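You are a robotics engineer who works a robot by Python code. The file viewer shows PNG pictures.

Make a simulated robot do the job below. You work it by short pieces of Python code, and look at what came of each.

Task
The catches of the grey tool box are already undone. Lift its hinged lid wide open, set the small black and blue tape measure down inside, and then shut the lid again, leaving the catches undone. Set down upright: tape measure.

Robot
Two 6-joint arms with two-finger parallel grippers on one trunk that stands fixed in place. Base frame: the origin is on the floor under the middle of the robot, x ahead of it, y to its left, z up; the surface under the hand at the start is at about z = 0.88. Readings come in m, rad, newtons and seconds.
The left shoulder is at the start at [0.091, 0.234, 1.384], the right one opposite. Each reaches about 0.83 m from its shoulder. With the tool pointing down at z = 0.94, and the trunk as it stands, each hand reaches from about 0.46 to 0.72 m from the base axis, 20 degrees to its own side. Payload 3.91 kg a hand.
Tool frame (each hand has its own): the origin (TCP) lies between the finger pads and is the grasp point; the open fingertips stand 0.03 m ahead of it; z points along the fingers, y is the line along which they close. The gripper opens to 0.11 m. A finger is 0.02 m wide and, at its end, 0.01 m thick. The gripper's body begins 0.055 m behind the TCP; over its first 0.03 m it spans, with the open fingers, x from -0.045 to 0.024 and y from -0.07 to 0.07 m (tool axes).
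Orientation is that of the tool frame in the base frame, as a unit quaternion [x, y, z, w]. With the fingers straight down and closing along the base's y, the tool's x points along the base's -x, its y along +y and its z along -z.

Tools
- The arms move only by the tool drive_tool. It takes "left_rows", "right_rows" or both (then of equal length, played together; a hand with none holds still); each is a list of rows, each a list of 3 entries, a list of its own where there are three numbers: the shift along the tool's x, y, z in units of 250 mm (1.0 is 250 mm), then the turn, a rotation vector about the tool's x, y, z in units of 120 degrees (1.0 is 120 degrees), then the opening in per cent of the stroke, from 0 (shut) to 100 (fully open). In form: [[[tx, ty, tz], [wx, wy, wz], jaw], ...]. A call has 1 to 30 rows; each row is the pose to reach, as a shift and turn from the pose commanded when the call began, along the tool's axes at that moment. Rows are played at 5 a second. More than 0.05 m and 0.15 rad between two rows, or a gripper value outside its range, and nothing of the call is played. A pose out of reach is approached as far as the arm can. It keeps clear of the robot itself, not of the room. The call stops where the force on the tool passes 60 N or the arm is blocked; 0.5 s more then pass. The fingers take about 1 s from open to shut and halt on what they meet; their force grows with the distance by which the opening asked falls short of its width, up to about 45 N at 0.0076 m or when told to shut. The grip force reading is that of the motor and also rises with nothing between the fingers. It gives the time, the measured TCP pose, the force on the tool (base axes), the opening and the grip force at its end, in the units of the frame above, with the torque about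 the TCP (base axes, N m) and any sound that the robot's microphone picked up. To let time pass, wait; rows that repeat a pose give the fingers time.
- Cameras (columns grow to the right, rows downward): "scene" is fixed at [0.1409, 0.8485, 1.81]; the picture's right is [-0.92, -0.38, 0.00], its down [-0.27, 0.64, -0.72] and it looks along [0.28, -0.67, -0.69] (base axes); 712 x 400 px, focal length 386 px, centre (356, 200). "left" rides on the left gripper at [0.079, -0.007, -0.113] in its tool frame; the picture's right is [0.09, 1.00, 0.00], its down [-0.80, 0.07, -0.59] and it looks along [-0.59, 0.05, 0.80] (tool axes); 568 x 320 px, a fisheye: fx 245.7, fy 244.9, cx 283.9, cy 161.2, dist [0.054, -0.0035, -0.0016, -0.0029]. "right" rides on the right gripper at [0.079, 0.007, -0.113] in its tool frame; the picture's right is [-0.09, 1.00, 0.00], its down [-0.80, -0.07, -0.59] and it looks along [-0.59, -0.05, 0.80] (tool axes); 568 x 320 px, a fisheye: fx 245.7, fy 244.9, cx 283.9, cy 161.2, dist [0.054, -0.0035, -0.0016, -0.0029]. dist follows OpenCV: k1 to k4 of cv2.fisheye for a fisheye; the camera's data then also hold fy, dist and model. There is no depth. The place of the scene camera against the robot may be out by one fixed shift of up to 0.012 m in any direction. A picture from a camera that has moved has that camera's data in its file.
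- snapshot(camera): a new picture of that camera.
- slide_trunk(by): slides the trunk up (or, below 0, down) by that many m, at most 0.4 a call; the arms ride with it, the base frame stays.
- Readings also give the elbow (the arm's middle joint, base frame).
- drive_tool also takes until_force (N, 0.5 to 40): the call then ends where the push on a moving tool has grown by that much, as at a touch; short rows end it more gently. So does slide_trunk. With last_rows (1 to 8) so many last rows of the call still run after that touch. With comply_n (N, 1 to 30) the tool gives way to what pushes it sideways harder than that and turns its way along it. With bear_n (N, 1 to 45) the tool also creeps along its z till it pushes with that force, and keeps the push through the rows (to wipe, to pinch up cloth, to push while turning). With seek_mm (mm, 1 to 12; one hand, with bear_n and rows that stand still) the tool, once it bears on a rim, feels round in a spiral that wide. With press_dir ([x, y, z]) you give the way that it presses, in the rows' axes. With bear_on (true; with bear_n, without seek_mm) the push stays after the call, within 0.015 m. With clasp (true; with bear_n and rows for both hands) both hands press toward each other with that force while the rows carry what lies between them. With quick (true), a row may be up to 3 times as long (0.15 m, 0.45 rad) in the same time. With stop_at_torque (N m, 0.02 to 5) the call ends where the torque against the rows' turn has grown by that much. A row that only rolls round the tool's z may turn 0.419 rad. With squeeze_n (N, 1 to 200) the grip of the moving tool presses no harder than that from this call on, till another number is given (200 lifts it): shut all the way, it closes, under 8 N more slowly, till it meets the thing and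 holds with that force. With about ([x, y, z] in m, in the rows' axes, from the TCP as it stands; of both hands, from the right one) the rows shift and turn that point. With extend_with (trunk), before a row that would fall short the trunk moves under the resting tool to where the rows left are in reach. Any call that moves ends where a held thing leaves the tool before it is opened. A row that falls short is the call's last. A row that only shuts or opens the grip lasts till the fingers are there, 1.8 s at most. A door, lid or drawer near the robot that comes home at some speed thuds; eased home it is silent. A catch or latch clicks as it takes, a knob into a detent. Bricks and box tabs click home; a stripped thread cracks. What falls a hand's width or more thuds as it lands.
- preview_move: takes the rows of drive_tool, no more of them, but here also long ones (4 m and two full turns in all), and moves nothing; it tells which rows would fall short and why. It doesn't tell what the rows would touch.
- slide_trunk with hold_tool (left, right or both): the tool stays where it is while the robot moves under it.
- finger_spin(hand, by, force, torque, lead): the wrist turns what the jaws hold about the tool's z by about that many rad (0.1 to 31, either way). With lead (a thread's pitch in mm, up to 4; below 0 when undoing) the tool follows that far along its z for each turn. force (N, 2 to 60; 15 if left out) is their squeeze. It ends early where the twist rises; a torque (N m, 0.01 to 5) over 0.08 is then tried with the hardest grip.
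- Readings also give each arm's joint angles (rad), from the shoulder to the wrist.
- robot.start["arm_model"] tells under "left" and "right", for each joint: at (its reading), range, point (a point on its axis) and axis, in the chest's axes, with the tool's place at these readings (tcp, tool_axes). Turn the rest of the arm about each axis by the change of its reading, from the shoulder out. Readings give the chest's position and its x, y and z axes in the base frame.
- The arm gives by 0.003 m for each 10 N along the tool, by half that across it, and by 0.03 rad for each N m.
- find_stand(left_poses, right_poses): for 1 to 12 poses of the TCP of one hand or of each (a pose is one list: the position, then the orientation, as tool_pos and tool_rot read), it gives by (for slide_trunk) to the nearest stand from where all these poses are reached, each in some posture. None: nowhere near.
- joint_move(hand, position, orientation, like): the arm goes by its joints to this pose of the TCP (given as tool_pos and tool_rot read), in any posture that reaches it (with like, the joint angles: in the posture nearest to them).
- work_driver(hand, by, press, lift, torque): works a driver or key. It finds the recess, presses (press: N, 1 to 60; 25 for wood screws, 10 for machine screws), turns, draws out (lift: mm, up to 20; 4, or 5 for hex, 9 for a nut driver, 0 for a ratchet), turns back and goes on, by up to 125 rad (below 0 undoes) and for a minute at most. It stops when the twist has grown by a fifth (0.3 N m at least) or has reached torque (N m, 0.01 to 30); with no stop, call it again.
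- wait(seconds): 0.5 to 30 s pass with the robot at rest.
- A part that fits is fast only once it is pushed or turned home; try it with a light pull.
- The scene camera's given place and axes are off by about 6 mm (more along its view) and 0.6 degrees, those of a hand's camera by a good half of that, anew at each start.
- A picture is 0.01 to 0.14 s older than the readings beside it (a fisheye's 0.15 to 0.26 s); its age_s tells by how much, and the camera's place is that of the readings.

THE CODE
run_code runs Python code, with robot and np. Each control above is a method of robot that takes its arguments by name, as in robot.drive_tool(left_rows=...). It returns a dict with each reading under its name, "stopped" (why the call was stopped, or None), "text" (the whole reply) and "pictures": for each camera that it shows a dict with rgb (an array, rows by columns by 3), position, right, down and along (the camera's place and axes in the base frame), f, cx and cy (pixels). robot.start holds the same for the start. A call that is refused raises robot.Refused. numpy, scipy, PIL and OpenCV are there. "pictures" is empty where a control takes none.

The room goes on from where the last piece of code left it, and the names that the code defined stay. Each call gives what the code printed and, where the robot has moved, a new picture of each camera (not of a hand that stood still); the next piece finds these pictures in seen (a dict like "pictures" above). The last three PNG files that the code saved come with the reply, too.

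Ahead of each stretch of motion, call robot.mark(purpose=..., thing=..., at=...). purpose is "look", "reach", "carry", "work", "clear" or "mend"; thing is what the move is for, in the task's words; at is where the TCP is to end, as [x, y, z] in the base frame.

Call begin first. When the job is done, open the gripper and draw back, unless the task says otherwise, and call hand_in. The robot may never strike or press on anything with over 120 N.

Request:
begin()

```text
The code runs in /workdir/runs/start0.
time_s: 0.0
left_tool_pos: [0.2485, 0.3557, 1.4574]
left_tool_rot: [0.001, 1.0, -0.001, -0.001]
left_ft_force: [-0.3, -0.4, 0.2]
left_wrist_torque: [-0.01, -0.03, 0.0]
left_finger_gap: 0.1101
left_gripper_force: 0.0
left_joint angles: [0.724, 2.189, 0.0, 2.211, -0.651, 1.792, -2.436]
left_elbow: [0.0235, 0.5259, 1.5678]
right_tool_pos: [0.6227, 0.052, 1.4583]
right_tool_rot: [0.0, 1.0, 0.0, -0.002]
right_ft_force: [0.1, 0.3, -0.2]
right_wrist_torque: [-0.01, 0.02, -0.01]
right_finger_gap: 0.11
right_gripper_force: 0.0
right_joint angles: [2.089, -0.082, 0.0, 0.028, 0.44, -1.977, 0.497]
right_elbow: [0.3724, -0.0735, 1.5515]
trunk travel left (down, up): [-0.875, 0.065]
chest position: [0.0048, 0.0037, 1.38]
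chest axes: [[1.0, 0.0002, -0.0034], [-0.0002, 1.0, -0.0024], [0.0034, 0.0024, 1.0]]
at 0 s; pictures: scene, right, left
```

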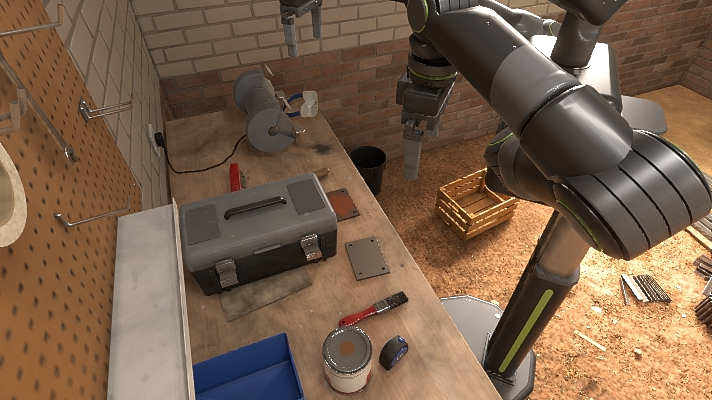

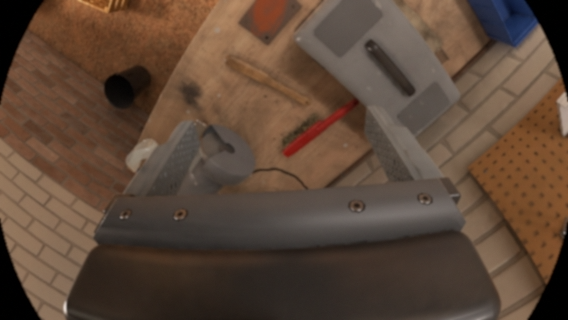

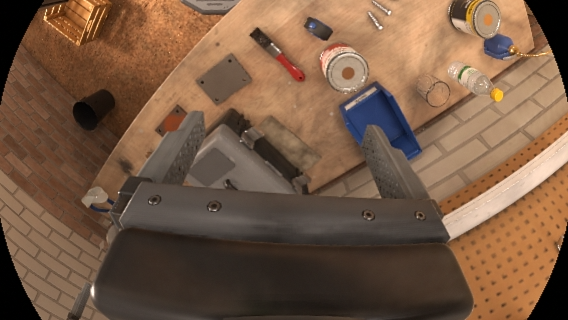

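```python
from PIL import Image
import json
S=robot.start
print(S.keys())
for k,v in S.items():
    if k not in('pictures','text'): print(k,v)
for c,p in S['pictures'].items():
    print(c,{k:v for k,v in p.items() if k!='rgb'})
def up(rgb,box,s,name):
    im=Image.fromarray(rgb).crop(box); im=im.resize((im.width*s,im.height*s),Image.BICUBIC); im.save(name)
up(S['pictures']['scene']['rgb'],(150,130,450,400),4,'a.png')
up(S['pictures']['left']['rgb'],(130,0,480,220),4,'b.png')
up(S['pictures']['right']['rgb'],(200,0,540,200),4,'c.png')
```

```text
dict_keys(['stopped', 'text', 'time_s', 'left_tool_pos', 'left_tool_rot', 'left_ft_force', 'left_wrist_torque', 'left_finger_gap', 'left_gripper_force', 'left_joint angles', 'left_elbow', 'right_tool_pos', 'right_tool_rot', 'right_ft_force', 'right_wrist_torque', 'right_finger_gap', 'right_gripper_force', 'right_joint angles', 'right_elbow', 'trunk travel left (down, up)', 'chest position', 'chest axes', 'pictures', 'arm_model'])
stopped None
time_s 0.0
left_tool_pos [0.2485, 0.3557, 1.4574]
left_tool_rot [0.001, 1.0, -0.001, -0.001]
left_ft_force [-0.3, -0.4, 0.2]
left_wrist_torque [-0.01, -0.03, 0.0]
left_finger_gap 0.1101
left_gripper_force 0.0
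left_joint angles [0.724, 2.189, 0.0, 2.211, -0.651, 1.792, -2.436]
left_elbow [0.0235, 0.5259, 1.5678]
right_tool_pos [0.6227, 0.052, 1.4583]
right_tool_rot [0.0, 1.0, 0.0, -0.002]
right_ft_force [0.1, 0.3, -0.2]
right_wrist_torque [-0.01, 0.02, -0.01]
right_finger_gap 0.11
right_gripper_force 0.0
right_joint angles [2.089, -0.082, 0.0, 0.028, 0.44, -1.977, 0.497]
right_elbow [0.3724, -0.0735, 1.5515]
trunk travel left (down, up) [-0.875, 0.065]
chest position [0.0048, 0.0037, 1.38]
chest axes [[1.0, 0.0002, -0.0034], [-0.0002, 1.0, -0.0024], [0.0034, 0.0024, 1.0]]
arm_model {'left': {'at': [0.72361, 2.18794, 0.0, 2.21203, -0.65048, 1.79193, -2.43683], 'range': [[-1.15192, 2.96706], [-0.40143, 2.56563], [0.0, 0.0], [0.03491, 2.51327], [-2.86234, 2.86234], [-2.00713, 2.00713], [-3.00197, 3.00197]], 'point': [[0.0753, 0.1617, 0.0008], [0.0868, 0.2306, 0.0052], [0.0616, 0.3185, 0.057], [0.0179, 0.5201, 0.1906], [0.0919, 0.4728, 0.2267], [0.2382, 0.348, 0.2703], [0.2385, 0.3482, 0.2153]], 'axis': [[0.0008, -0.9683, -0.2497], [0.7473, -0.1653, 0.6436], [0.0, 0.0, 0.0], [0.6199, 0.5223, -0.5856], [-0.742, 0.6329, -0.221], [0.6478, 0.7617, 0.0063], [-0.0055, -0.0036, 1.0]], 'slides': [False, False, False, False, False, False, False], 'tcp': [0.2393, 0.3487, 0.0803], 'tool_axes': [[-1.0, 0.0001, -0.0055], [0.0001, 1.0, 0.0036], [0.0055, 0.0036, -1.0]]}, 'right': {'at': [2.08846, -0.08221, 0.0, 0.02845, 0.43912, -1.97816, 0.49672], 'range': [[-1.15192, 2.96706], [-0.40143, 2.56563], [0.0, 0.0], [0.03491, 2.51327], [-2.86234, 2.86234], [-2.00713, 2.00713], [-3.00197, 3.00197]], 'point': [[0.0753, -0.1683, 0.0], [0.0903, -0.232, 0.025], [0.1764, -0.1867, 0.0645], [0.3674, -0.0769, 0.1736], [0.4526, -0.0404, 0.1941], [0.6115, 0.0457, 0.273], [0.6117, 0.0459, 0.218]], 'axis': [[-0.0008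, -0.9695, 0.2451], [0.4977, -0.213, -0.8408], [0.0, 0.0, 0.0], [0.2821, -0.8769, 0.3891], [0.8057, 0.4367, 0.4], [0.4767, -0.879, -0.0006], [0.0035, 0.0025, -1.0]], 'slides': [False, False, False, False, False, False, False], 'tcp': [0.6121, 0.0462, 0.083], 'tool_axes': [[-1.0, -0.0002, -0.0035], [-0.0002, 1.0, 0.0025], [0.0035, 0.0025, -1.0]]}}
scene {'position': array([0.1409, 0.8485, 1.81  ]), 'right': array([-0.9236, -0.3833,  0.    ]), 'down': array([-0.2656,  0.6401, -0.7209]), 'along': array([ 0.2763, -0.6659, -0.693 ]), 'f': 385.5, 'cx': 356.0, 'cy': 200.0, 'age_s': 0.07}
right {'position': array([0.5418, 0.0604, 1.5716]), 'right': array([ 0.0886,  0.9961, -0.0014]), 'down': array([ 0.8039, -0.0706,  0.5906]), 'along': array([ 0.5881, -0.0535, -0.8069]), 'f': 245.7, 'cx': 283.9, 'cy': 161.2, 'fy': 244.9, 'dist': array([ 0.054 , -0.0035, -0.0016, -0.0029]), 'model': 'fisheye', 'age_s': 0.224}
left {'position': array([0.1709, 0.3505, 1.5701]), 'right': array([-0.0874,  0.9962, -0.001 ]), 'down': array([0.8028, 0.071 , 0.5921]), 'along': array([ 0.5899,  0.051 , -0.8059]), 'f': 245.7, 'cx': 283.9, 'cy': 161.2, 'fy': 244.9, 'dist': array([ 0.054 , -0.0035, -0.0016, -0.0029]), 'model': 'fisheye', 'age_s': 0.195}
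at 0 s; pictures: a.png, b.png, c.png
```

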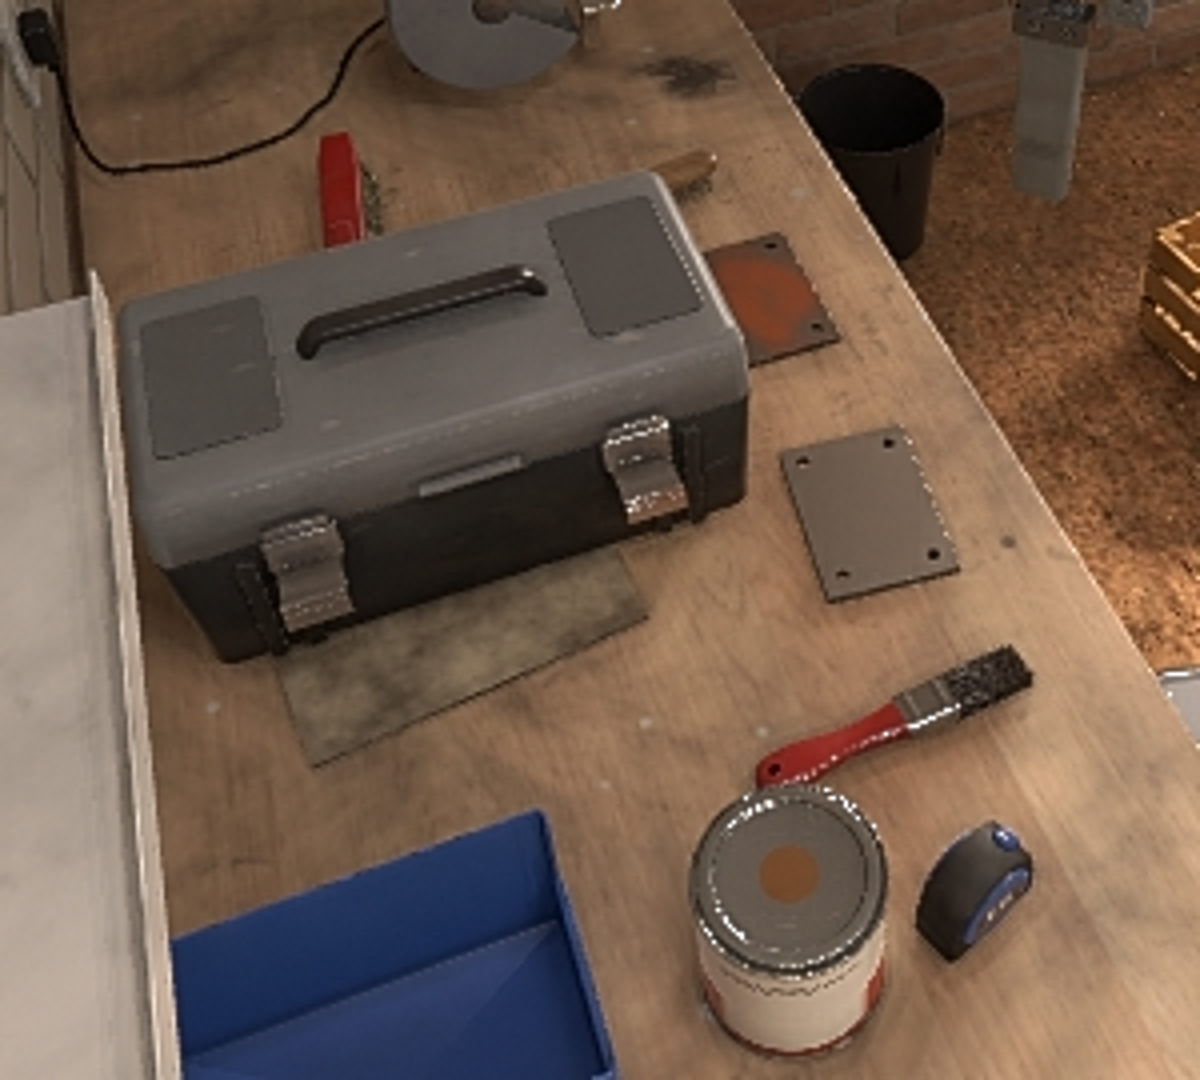

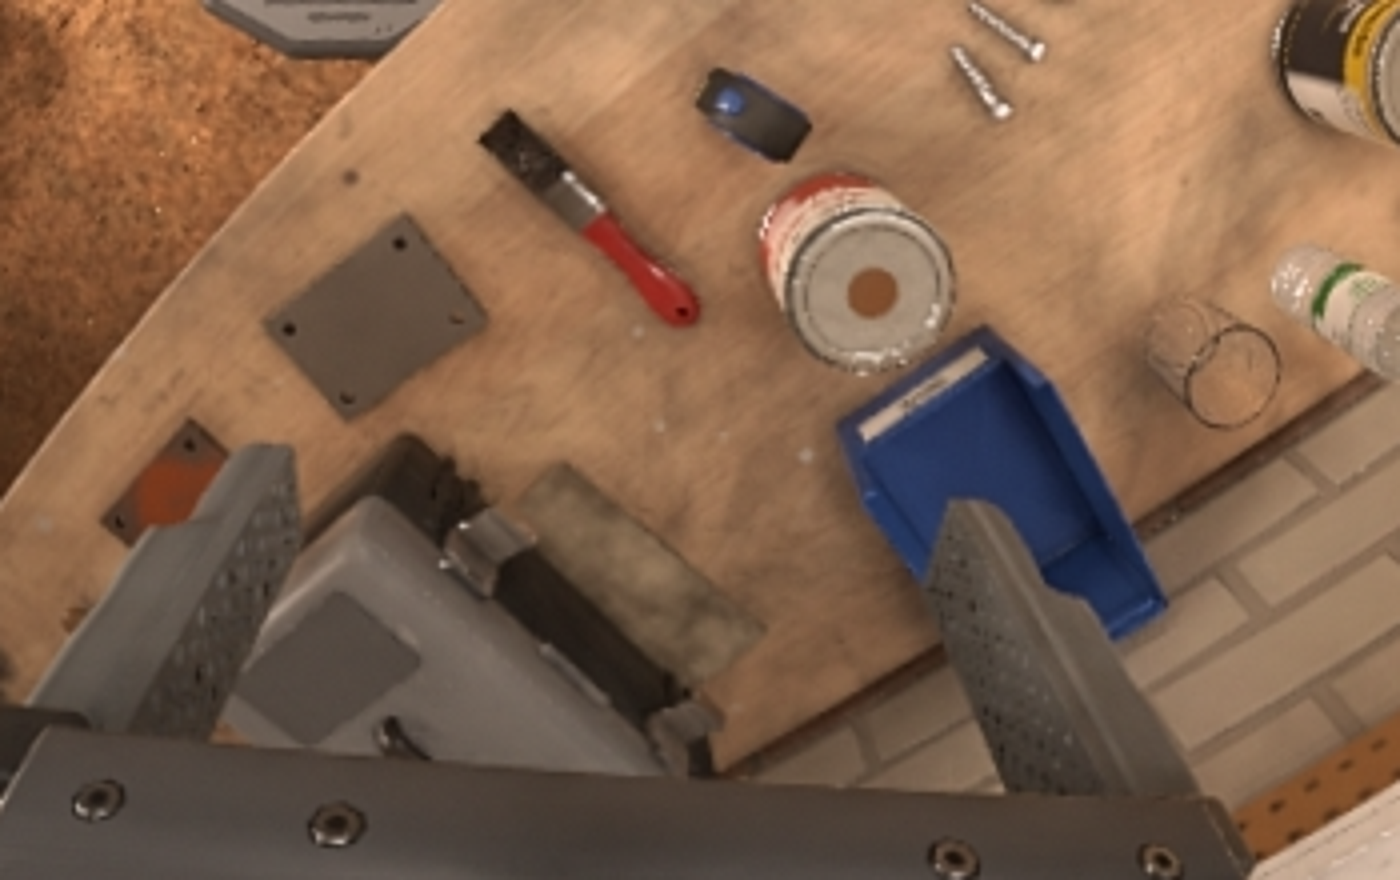

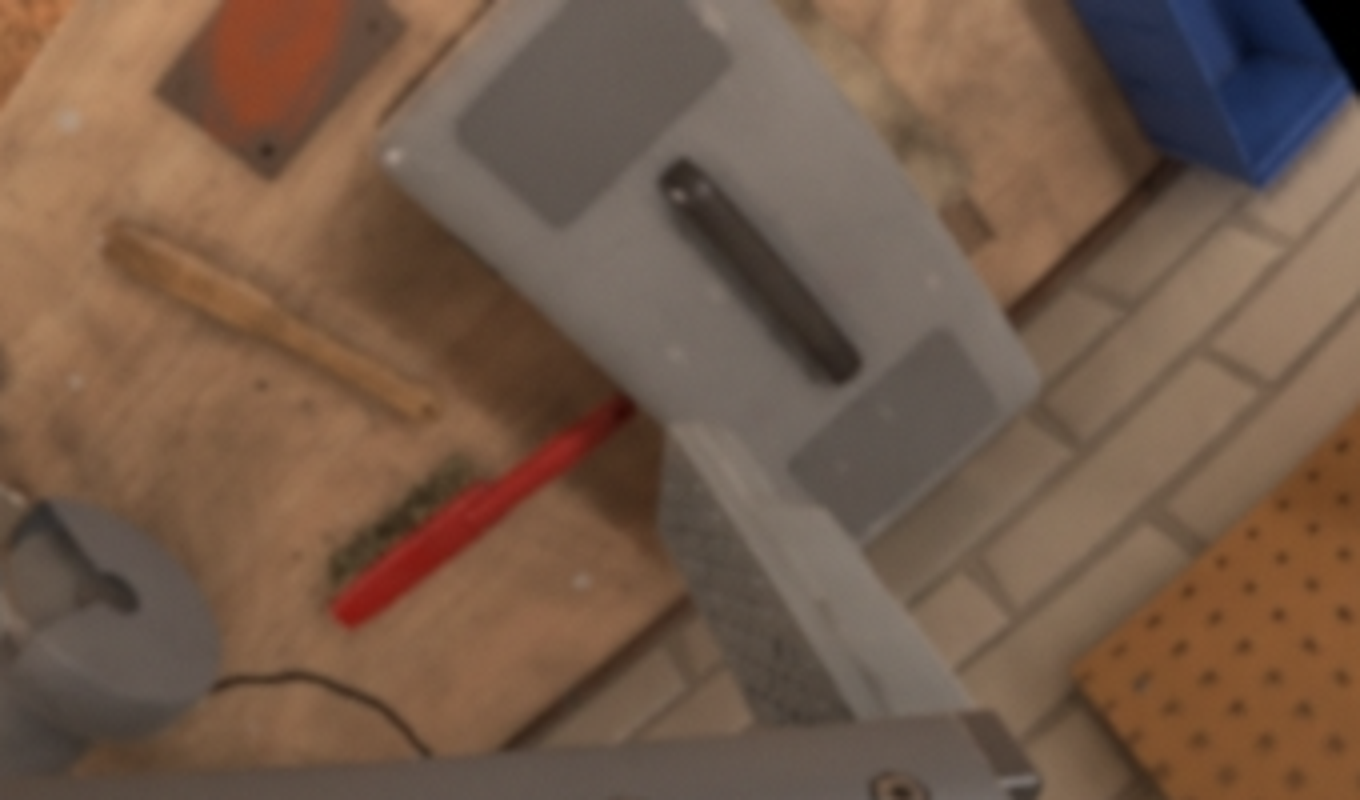

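```python
import cv2
from scipy.spatial.transform import Rotation as R
np.set_printoptions(precision=4,suppress=True,linewidth=150)
def ray(p,u,v):
    if p.get('model')=='fisheye':
        K=np.array([[p['f'],0,p['cx']],[0,p['fy'],p['cy']],[0,0,1]])
        x=(u-p['cx'])/p['f']; y=(v-p['cy'])/p['fy']; td=np.hypot(x,y); k=p['dist']; t=td
        for _ in range(30):
            g=t*(1+k[0]*t**2+k[1]*t**4+k[2]*t**6+k[3]*t**8)-td
            dg=1+3*k[0]*t**2+5*k[1]*t**4+7*k[2]*t**6+9*k[3]*t**8
            t-=g/dg
        d=np.array([np.sin(t)*x/max(td,1e-9),np.sin(t)*y/max(td,1e-9),np.cos(t)])
    else:
        d=np.array([(u-p['cx'])/p['f'],(v-p['cy'])/p['f'],1.]); d/=np.linalg.norm(d)
    return np.array(p['position']), d[0]*np.array(p['right'])+d[1]*np.array(p['down'])+d[2]*np.array(p['along'])
def proj(p,X):
    d=np.array(X,float)-p['position']; x,y,z=d@p['right'],d@p['down'],d@p['along']
    if p.get('model')=='fisheye':
        r=np.hypot(x,y); t=np.arctan2(r,z); k=p['dist']; td=t*(1+k[0]*t**2+k[1]*t**4+k[2]*t**6+k[3]*t**8)
        return np.array([p['cx']+p['f']*td*x/max(r,1e-9),p['cy']+p['fy']*td*y/max(r,1e-9)])
    return np.array([p['cx']+p['f']*x/z,p['cy']+p['f']*y/z])
def onz(p,u,v,z):
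    o,d=ray(p,u,v); return o+d*(z-o[2])/d[2]
def tri(*obs):
    A=np.zeros((3,3)); b=np.zeros(3); rs=[ray(*o) for o in obs]
    for o,d in rs:
        M=np.eye(3)-np.outer(d,d); A+=M; b+=M@o
    X=np.linalg.solve(A,b)
    return X,[round(float(np.linalg.norm(np.cross(X-o,d))),4) for o,d in rs]
P0=S['pictures']; sc,L0,R0=P0['scene'],P0['left'],P0['right']
def a(u,v): return (sc,150+(u+.5)/4-.5,130+(v+.5)/4-.5)
def b(u,v): return (L0,130+(u+.5)/4-.5,0+(v+.5)/4-.5)
def c(u,v): return (R0,200+(u+.5)/4-.5,0+(v+.5)/4-.5)
print('plate holes')
print(tri(a(889,442),b(289,328)))
print(tri(a(933,553),b(400,243)))
print(tri(a(842,574),b(457,320)))
print(tri(a(804,461),b(347,398)))
print('rust hole',tri(a(770,245),b(119,522)), tri(a(818,328),b(189,444)))
print('brush hole',tri(a(774,769),b(682,311)))
print('can top',tri(a(790,875),b(873,292)))
print('tape button',tri(a(1005,838),b(728,100)))
print('sheet',tri(a(648,618),b(562,462)),tri(a(314,767),b(766,630)))
print('lid panel near: ',tri(a(549,220),c(560,230)),tri(a(595,337),c(735,62),b(420,660)),tri(a(648,194),c(455,125)),tri(a(706,311),b(342,588)))
print('lid panel far:',tri(a(260,295),c(788,465)),tri(a(282,428),c(946,326)),tri(a(153,461),c(1000,405)))
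print('handle',tri(a(540,288),c(675,175),b(388,735)),tri(a(305,352),c(848,370)))
print('tab',tri(a(523,462),b(545,648)),tri(a(420,492),b(607,703)))
print('red brush', tri(a(335,135),c(340,615)))
```

```text
plate holes
(array([0.3847, 0.144 , 0.9316]), [0.0028, 0.0028])
(array([0.3235, 0.2207, 0.9238]), [0.004, 0.004])
(array([0.3764, 0.2597, 0.9213]), [0.004, 0.004])
(array([0.4366, 0.1828, 0.9291]), [0.0028, 0.0028])
rust hole (array([ 0.5465, -0.0095,  0.9401]), [0.0008, 0.0008]) (array([0.475 , 0.0616, 0.9387]), [0.0014, 0.0014])
brush hole (array([0.3602, 0.411 , 0.9174]), [0.0029, 0.0029])
can top (array([0.3054, 0.5111, 1.0143]), [0.0043, 0.0043])
tape button (array([0.2111, 0.4192, 0.9568]), [0.0049, 0.0049])
sheet (array([0.4868, 0.3372, 0.9094]), [0.002, 0.002]) (array([0.6331, 0.5157, 0.9014]), [0.0006, 0.0006])
lid panel near:  (array([0.6485, 0.1597, 1.0747]), [0.0062, 0.0062]) (array([0.5622, 0.252 , 1.0702]), [0.0075, 0.0071, 0.0048]) (array([0.5939, 0.1091, 1.0761]), [0.0054, 0.0054]) (array([0.4892, 0.2161, 1.0947]), [0.0012, 0.0012])
lid panel far: (array([0.7908, 0.301 , 1.0745]), [0.0042, 0.0042]) (array([0.705 , 0.3927, 1.0718]), [0.0043, 0.0043]) (array([0.7579, 0.4454, 1.0721]), [0.0011, 0.0011])
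handle (array([0.6222, 0.2248, 1.0719]), [0.0091, 0.0057, 0.0076]) (array([0.7324, 0.332 , 1.0714]), [0.0045, 0.0045])
tab (array([0.565 , 0.3361, 1.0383]), [0.0007, 0.0007]) (array([0.6129, 0.3815, 1.0357]), [0.0005, 0.0005])
red brush (array([0.955 , 0.0243, 0.9601]), [0.0029, 0.0029])
at 0 s; pictures: none, as the robot has not moved
```

```python
from PIL import ImageDraw
def zoom(p,box,s,name,pts=None,grid=10,gamma=1.0,lines=None):
    rgb=p['rgb'] if isinstance(p,dict) else p
    rgb=(255*(rgb/255.)**gamma).astype(np.uint8)
    im=Image.fromarray(rgb).crop(box); im=im.resize((im.width*s,im.height*s),Image.LANCZOS)
    d=ImageDraw.Draw(im)
    f=lambda q:((q[0]-box[0]+.5)*s,(q[1]-box[1]+.5)*s)
    if grid:
        for u in range((box[0]//grid+1)*grid,box[2],grid):
            x=f((u,0))[0]; d.line([(x,0),(x,8)],fill='yellow'); d.text((x+2,8),str(u),fill='yellow')
        for v in range((box[1]//grid+1)*grid,box[3],grid):
            y=f((0,v))[1]; d.line([(0,y),(8,y)],fill='yellow'); d.text((10,y-5),str(v),fill='yellow')
    for X in (pts if pts is not None else []):
        x,y=f(proj(p,X)); d.ellipse([x-3,y-3,x+3,y+3],outline='lime')
    for l in (lines or []):
        q=[]
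        for A,B in zip(l[:-1],l[1:]):
            q+=[f(proj(p,np.array(A)*(1-t)+np.array(B)*t)) for t in np.linspace(0,1,10)]
        d.line(q,fill='cyan',width=1)
    im.save(name)
def T(pos,q): return np.array(pos,float),R.from_quat(q).as_matrix()
tips=[]
for h in('left','right'):
    p,M=T(S[h+'_tool_pos'],S[h+'_tool_rot'])
    for sy in(-1,1):
        for sx in(-1,1):
            for yy in(0.055,0.065):
                tips.append(p+M@np.array([sx*.01,sy*yy,.03]))
zoom(sc,(170,160,350,310),8,'a.png',gamma=.7)
zoom(sc,(260,0,460,190),6,'b.png',pts=tips,gamma=.7)
zoom(sc,(0,0,712,400),2,'c.png',grid=50,gamma=.8)
for u,v in[(322,113),(400,240),(500,398),(165,122),(172,190),(118,218),(175,203),(190,398)]:
    print(u,v,onz(sc,u,v,.89))
```

```text
322 113 [ 0.8655 -0.4987  0.89  ]
400 240 [0.3126 0.0778 0.89  ]
500 398 [-0.0366  0.4329  0.89  ]
165 122 [ 1.4653 -0.1696  0.89  ]
172 190 [1.1287 0.1669 0.89  ]
118 218 [1.1969 0.3429 0.89  ]
175 203 [1.0731 0.2151 0.89  ]
190 398 [0.6061 0.6996 0.89  ]
at 0 s; pictures: a.png, b.png, c.png
```

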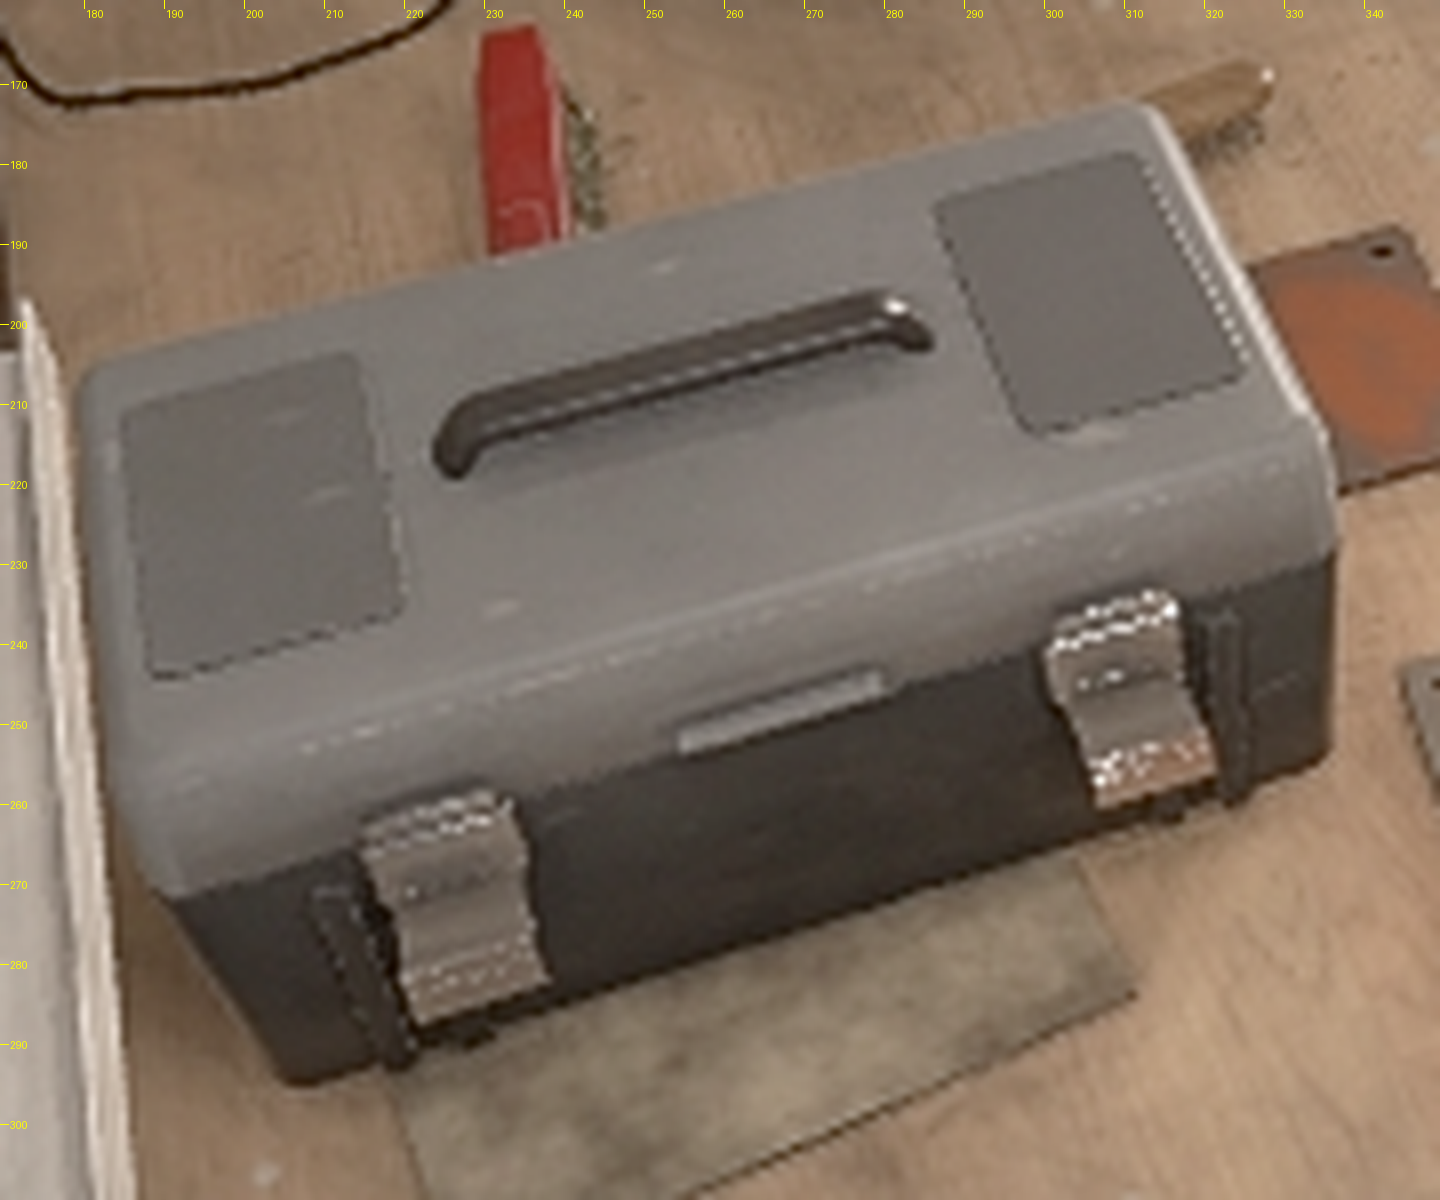

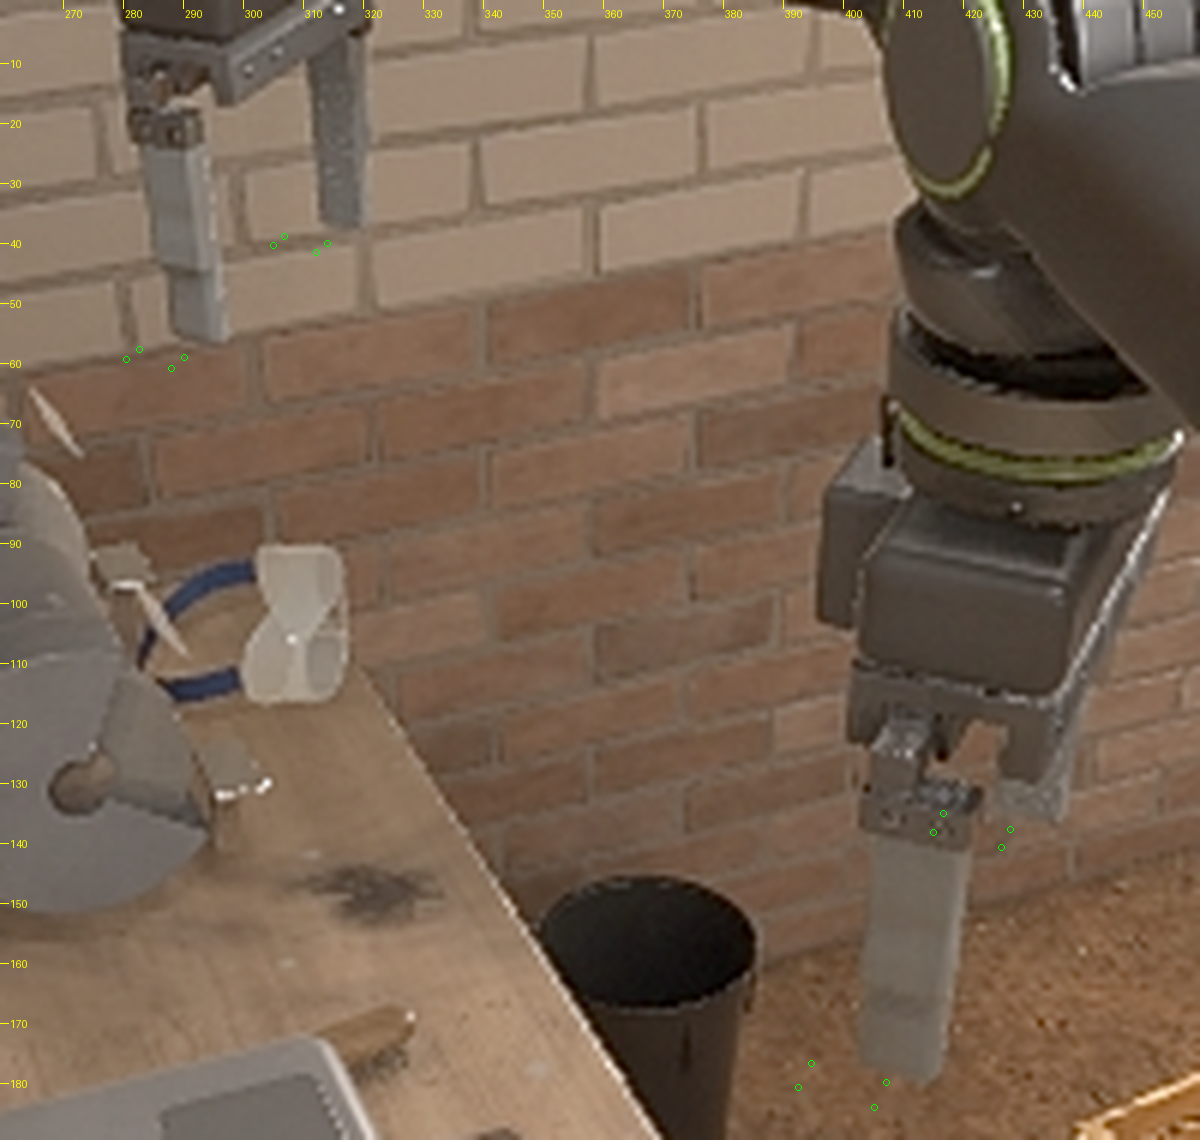

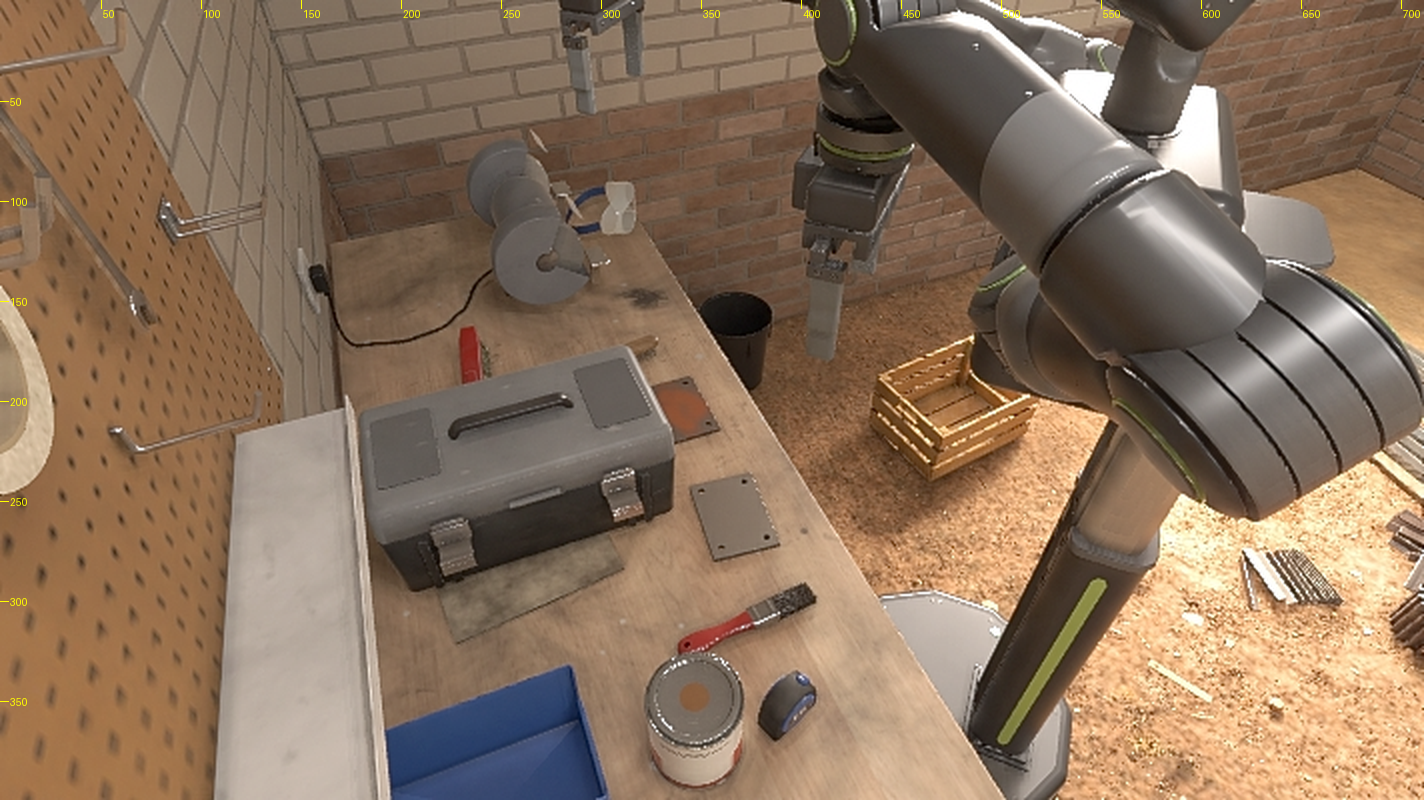

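```python
zoom(L0,(140,0,400,200),6,'a.png',gamma=.7)
zoom(R0,(170,0,470,190),5,'b.png',gamma=.7)
zoom(sc,(300,180,440,400),6,'c.png',gamma=.7)
```

```text
at 0 s; pictures: a.png, b.png, c.png
```

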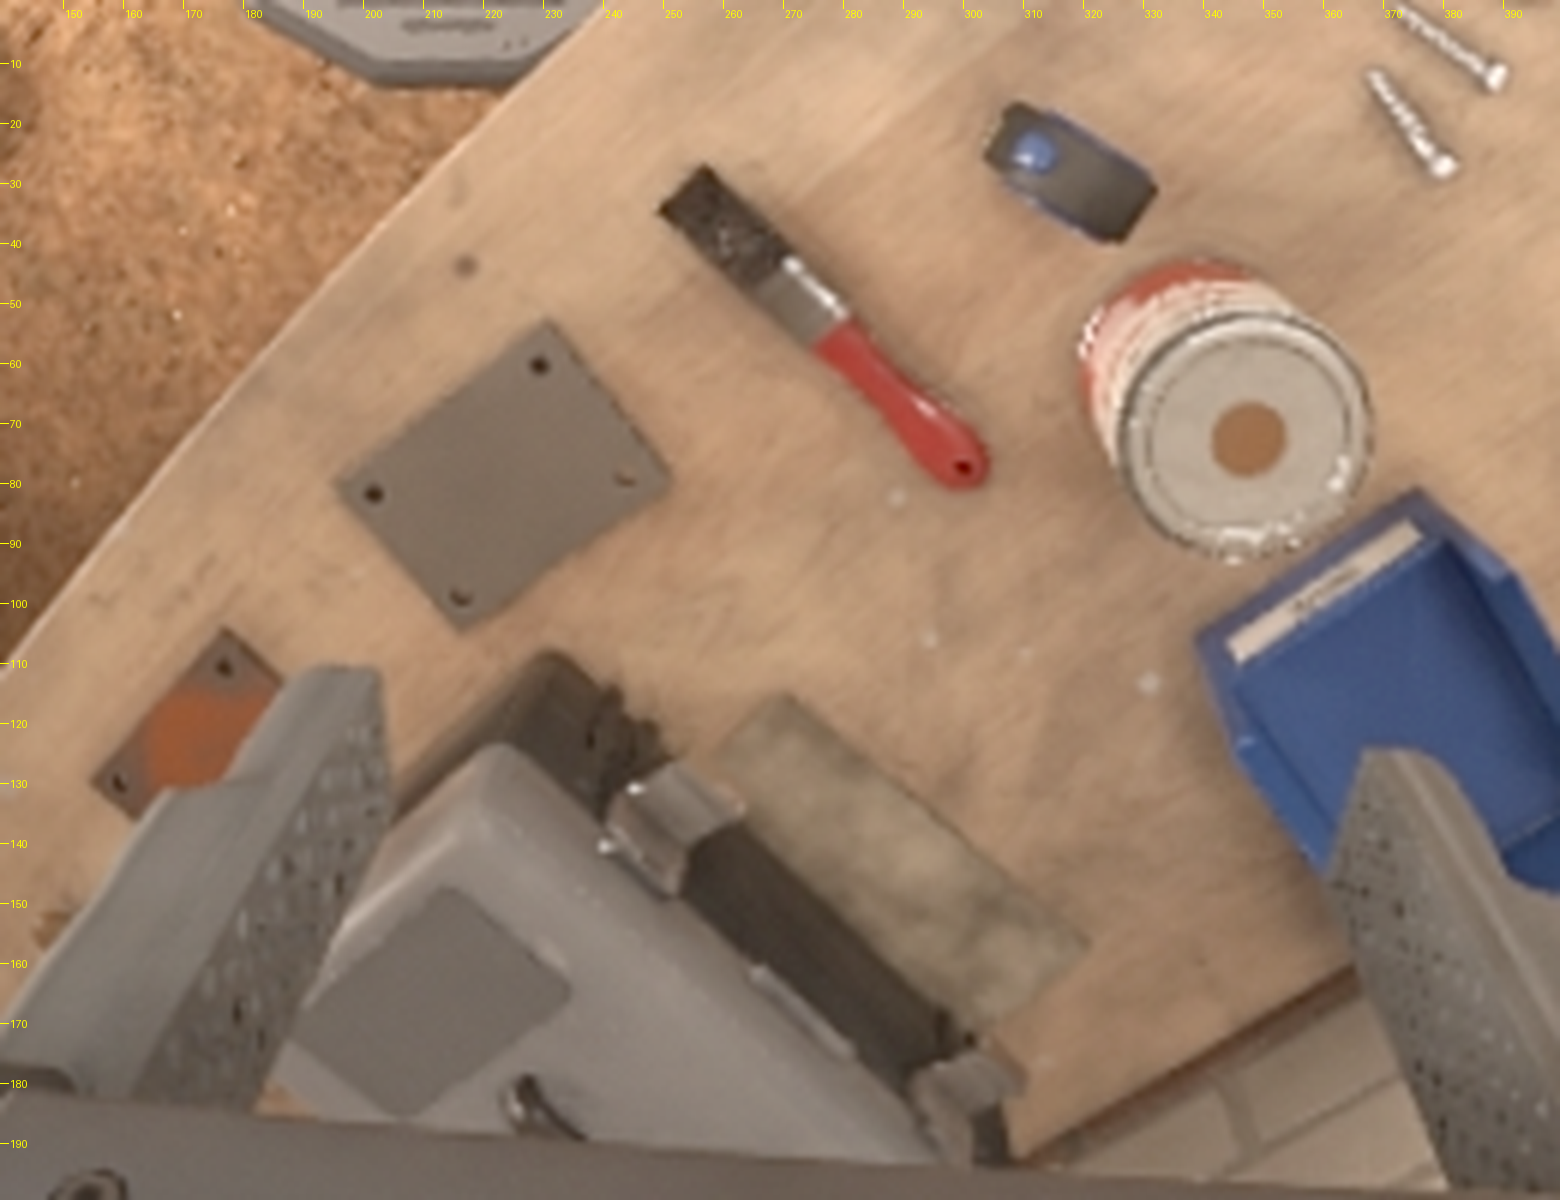

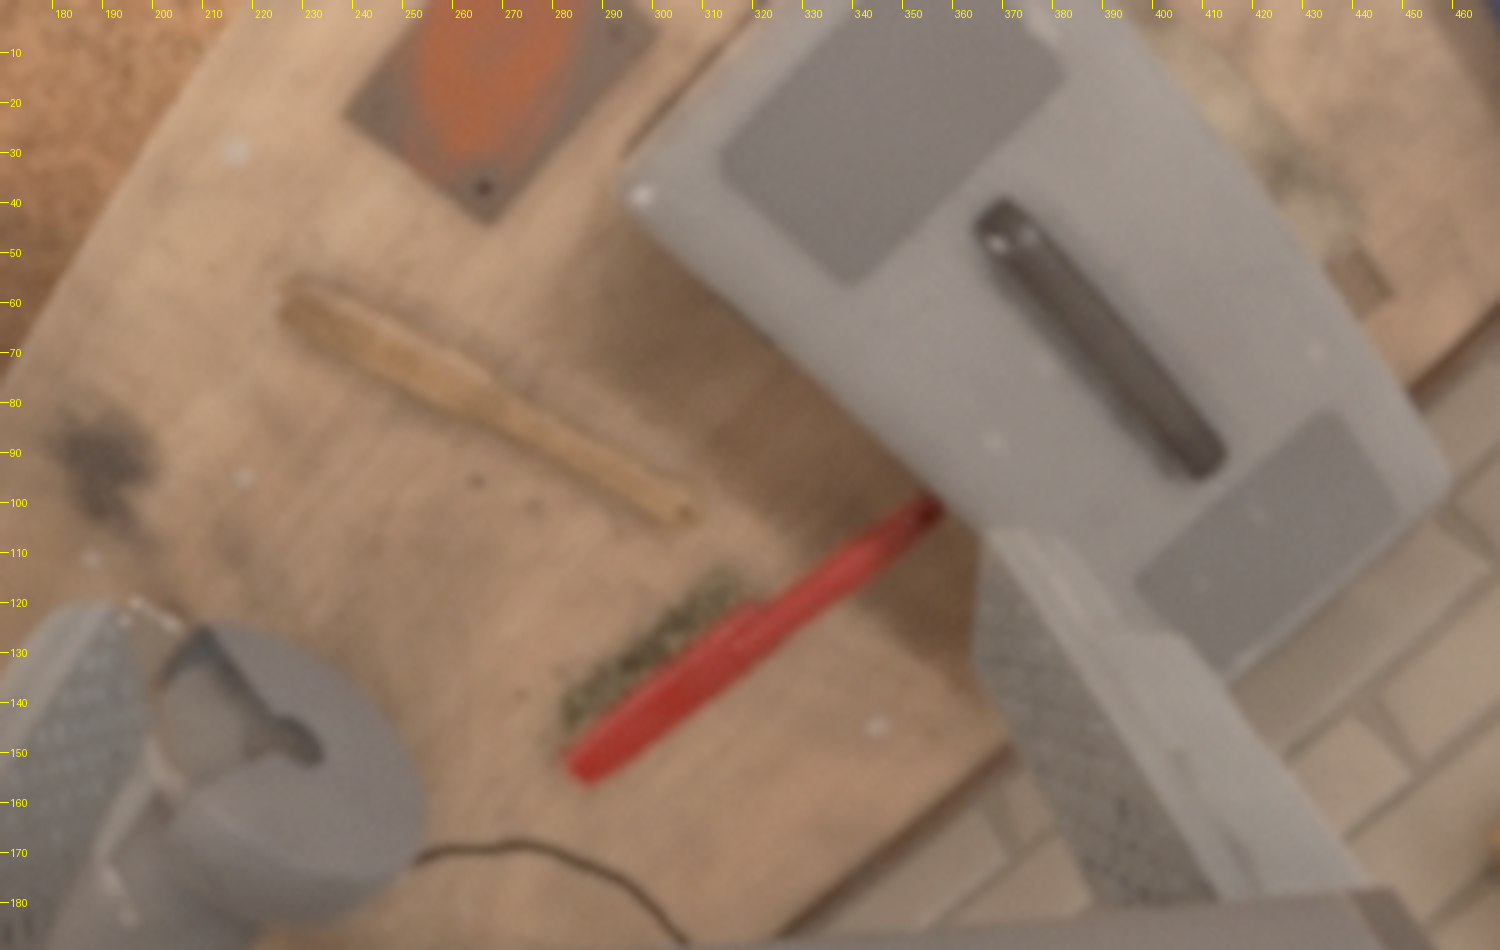

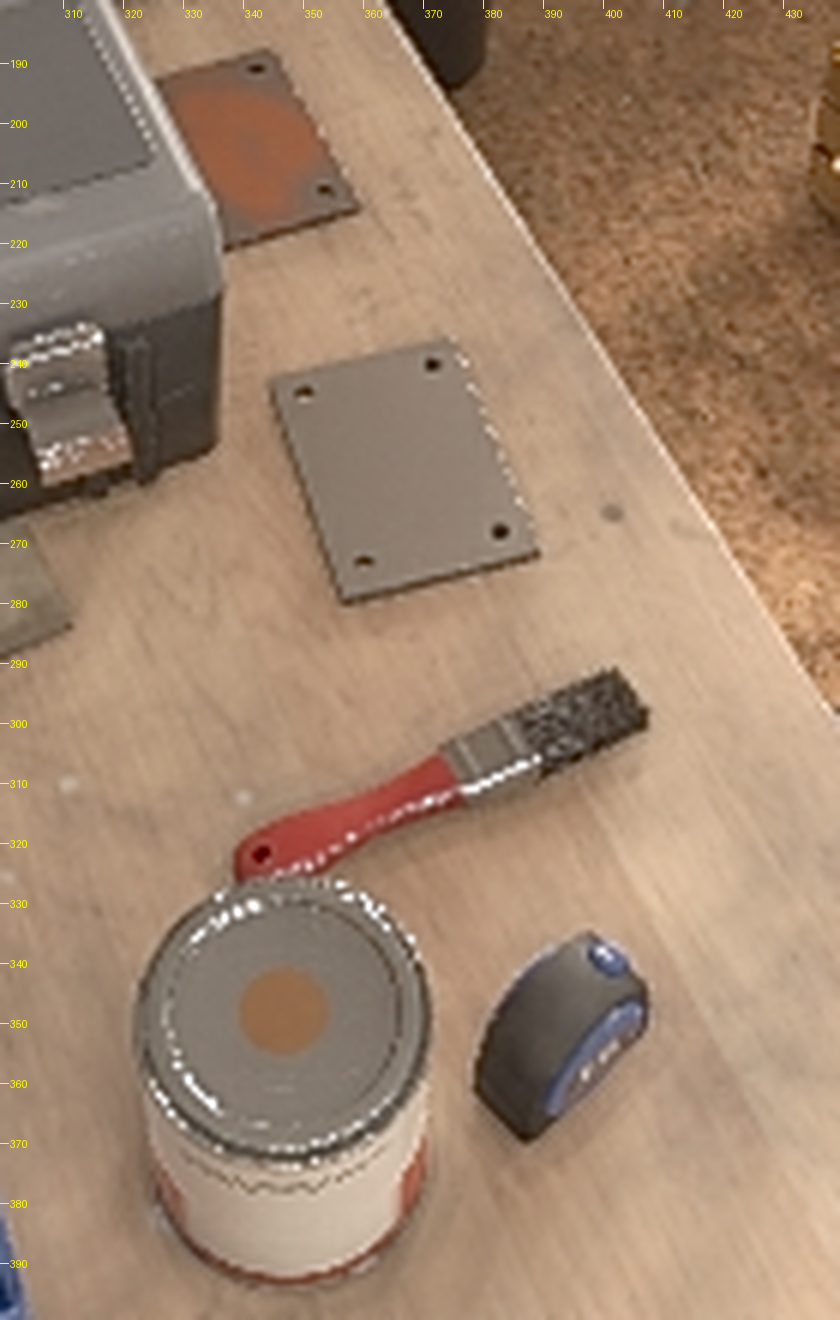

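```python
from scipy.optimize import least_squares
def Z(key,x0,y0,s): return lambda u,v:(key,x0+u/s-.5,y0+v/s-.5)
PIC={'s0':('scene',sc),'L0':('left',L0),'R0':('right',R0)}
sA=Z('s0',170,160,8); sB=Z('s0',260,0,6); sC=Z('s0',300,180,6); lA=Z('L0',140,0,6); rA=Z('R0',170,0,5)
s4=Z('s0',150,130,4)
# name:(plane,offset,[obs])
PT={
'h1':('t',.003,[sC(433,364),lA(374,494)]),
'h2':('t',.003,[sC(500,531),lA(540,366)]),
'h3':('t',.003,[sC(364,562),lA(626,476)]),
'h4':('t',.003,[sC(304,392),lA(461,597)]),
'r1':('t',.003,[sC(257,68),lA(119,782)]),
'r2':('t',.003,[sC(325,190),lA(224,667)]),
'rc':('t',.003,[sC(269,47),lA(90,781),rA(340,114)]),
'spot':('t',0,[sC(612,513),lA(466,266)]),
'w1':('t',0,[sC(244,798),lA(897,497)]),
'w2':('t',0,[sC(69,785),lA(930,639)]),
'w3':('t',0,[sB(540,1069),rA(236,152)]),
'w4':('t',0,[sB(289,963),rA(245,477)]),
'w5':('t',0,[sB(311,855),rA(92,558)]),
'sh1':('t',.001,[sA(1138,993),lA(787,692)]),
'sh2':('t',.001,[s4(314,768),lA(1092,943)]),
'bh':(None,0,[sC(261,854),lA(963,467)]),
'can':(None,0,[sC(285,1011),lA(1249,439)]),
'btn':(None,0,[sC(607,955),lA(1034,153)]),
'pn_bi':('l',0,[sA(928,198),rA(848,294),lA(402,1122)]),
'pn_fi':('l',0,[sA(1030,440),rA(1072,74),lA(576,992)]),
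'pn_bo':('l',0,[sA(1138,148),rA(710,162)]),
'pn_fo':('l',0,[sA(1256,375),lA(446,882)]),
'pf_bi':('l',0,[sA(354,348),rA(1130,582)]),
'pf_fi':('l',0,[sA(408,613),rA(1328,403)]),
'pf_fo':('l',0,[sA(148,686),rA(1403,515)]),
'm1':('l',0,[sA(663,266),rA(993,442)]),
'm2':('l',0,[sA(500,607),rA(1317,352)]),
'm3':('l',0,[sA(327,494),rA(1257,514)]),
'm4':('l',0,[sA(287,415),rA(1202,582)]),
}
pR,MR=T(S['right_tool_pos'],S['right_tool_rot']); pL,ML=T(S['left_tool_pos'],S['left_tool_rot'])
KN=[(pR+MR@[-.01,.065,.03],sB(175,337)),(pR+MR@[.01,.065,.03],sB(220,343)),(pR+MR@[-.01,-.055,.03],sB(320,222)),(pR+MR@[.01,-.055,.03],sB(360,229)),
    (pL+ML@[-.01,.065,.03],sB(860,1068)),(pL+ML@[.01,.065,.03],sB(937,1086)),(pL+ML@[.01,-.055,.03],sB(1057,826))]
CAL={c:np.zeros(6) for c in('scene','left','right')}
def fix(cam,p,x=None):
    x=CAL[cam] if x is None else x
    B=np.array([p['right'],p['down'],p['along']]).T
    q=dict(p); q['position']=np.array(p['position'])+B@x[:3]; B2=B@R.from_rotvec(x[3:]).as_matrix()
    q['right'],q['down'],q['along']=B2.T; return q
def BA(verbose=True):
    global CAL,ZT,ZL,X3
    names=list(PT)
    X0=[tri(*[(fix(*PIC[k]),u,v) for k,u,v in PT[n][2]])[0] for n in names]
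    x0=np.r_[CAL['scene'],CAL['left'],CAL['right'],.89,1.06,np.ravel(X0)]
    def res(x,det=False):
        cal={'scene':x[:6],'left':x[6:12],'right':x[12:18]}
        cams={k:fix(c,p,cal[c]) for k,(c,p) in PIC.items()}
        r=[x[:3]/[.007,.007,.01],x[3:6]/.009,x[6:9]/.003,x[9:12]/.005,x[12:15]/.003,x[15:18]/.005,[(x[18]-.88)/.02]]
        for i,n in enumerate(names):
            X=x[20+3*i:23+3*i]; pl,off,ob=PT[n]
            e=[(proj(cams[k],X)-[u,v]) for k,u,v in ob]
            if det: print(n,X,np.round(np.ravel(e),1))
            r+=[q/.5 for q in e]
            if pl: r.append([(X[2]-off-(x[18] if pl=='t' else x[19]))/.001])
        for X,(k,u,v) in KN:
            e=proj(cams[k],X)-[u,v]; r.append(e/1.2)
            if det: print('known',np.round(e,1))
        return np.concatenate(r)
    s=least_squares(res,x0,loss='soft_l1',x_scale=.01)
    x=s.x; CAL={'scene':x[:6],'left':x[6:12],'right':x[12:18]}; ZT,ZL=x[18:20]
    X3={n:x[20+3*i:23+3*i] for i,n in enumerate(names)}
    if verbose: res(x,True)
    C=np.linalg.inv(s.jac.T@s.jac); print(CAL,'ZT',ZT,'ZL',ZL,'sd',np.sqrt(np.diag(C))[18:20],s.cost)
BA()
```

```text
h1 [0.4084 0.1242 0.8855] [-0.1  0.2 -0.2 -0. ]
h2 [0.3406 0.2091 0.8855] [-0.2  0.2 -0.2 -0.1]
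h3 [0.3938 0.2512 0.8855] [-0.1  0.2 -0.2 -0. ]
h4 [0.4622 0.1669 0.8855] [-0.1  0.1 -0.1 -0.1]
r1 [ 0.5847 -0.0461  0.8854] [0.1 0.1 0.  0.1]
r2 [0.5086 0.0311 0.8855] [-0.   0.3 -0.2  0.1]
rc [ 0.584  -0.0648  0.8856] [ 0.5  0.3  0.  -0.1  0.   0.4]
spot [0.2944 0.174  0.8823] [ 0.1 -0.1  0.1  0. ]
w1 [0.3956 0.3837 0.8822] [ 0.1 -0.3  0.3 -0. ]
w2 [0.4696 0.408  0.8822] [ 0.1 -0.3  0.4 -0. ]
w3 [ 0.5939 -0.1247  0.8823] [-0.4 -0.2 -0.  -0.3]
w4 [ 0.7838 -0.1569  0.8823] [-0.3 -0.2 -0.1 -0.3]
w5 [ 0.8247 -0.2685  0.8823] [ 0.1 -0.2  0.2  0. ]
sh1 [0.5057 0.3357 0.8836] [-0.1  0.2 -0.2 -0. ]
sh2 [0.6513 0.522  0.8833] [0.2 0.1 0.  0.3]
bh [0.3742 0.4118 0.8943] [ 0.1  0.1 -0.   0.1]
can [0.3157 0.515  1.0003] [-0.1 -0.1  0.  -0.2]
btn [0.2205 0.4208 0.9419] [ 0.1  0.  -0.   0.1]
pn_bi [0.6641 0.1645 1.0613] [ 0.3  0.1  0.1 -0.  -0.1  0.5]
pn_fi [0.5722 0.2567 1.0619] [-0.2 -0.1 -0.4 -0.1  0.7 -0.1]
pn_bo [0.6072 0.11   1.0615] [ 0.3 -0.   0.1  0.2]
pn_fo [0.5169 0.2    1.0618] [-0.4 -0.1 -0.1 -0.5]
pf_bi [0.8066 0.3077 1.0611] [ 0.4 -0.2  0.4  0.3]
pf_fi [0.7149 0.3992 1.0613] [ 0.3 -0.1  0.2  0.2]
pf_fo [0.7712 0.4556 1.0617] [-0.2 -0.1 -0.1 -0.3]
m1 [0.733  0.2312 1.0612] [ 0.2 -0.3  0.2  0.1]
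m2 [0.6895 0.387  1.0618] [-0.   0.1 -0.1  0. ]
m3 [0.7709 0.3689 1.0619] [-0.   0.2 -0.1 -0. ]
m4 [0.8066 0.3449 1.0619] [-0.1  0.2 -0.2 -0.1]
known [-0.7 -0.2]
known [-0.5  0.2]
known [-0.4  0.1]
known [0.1 0.1]
known [-0.2 -0.4]
known [-0.1  0.1]
known [0.6 0.2]
{'scene': array([-0.0107,  0.0037,  0.0052, -0.003 , -0.0063, -0.0057]), 'left': array([ 0.0003,  0.001 , -0.0049, -0.006 , -0.002 , -0.002 ]), 'right': array([ 0.0008,  0.001 ,  0.0044, -0.0024,  0.0011,  0.0006])} ZT 0.8824032336002965 ZL 1.0615903153946682 sd [0.006  0.0041] 14.412956810933904
at 0 s; pictures: none, as the robot has not moved
```

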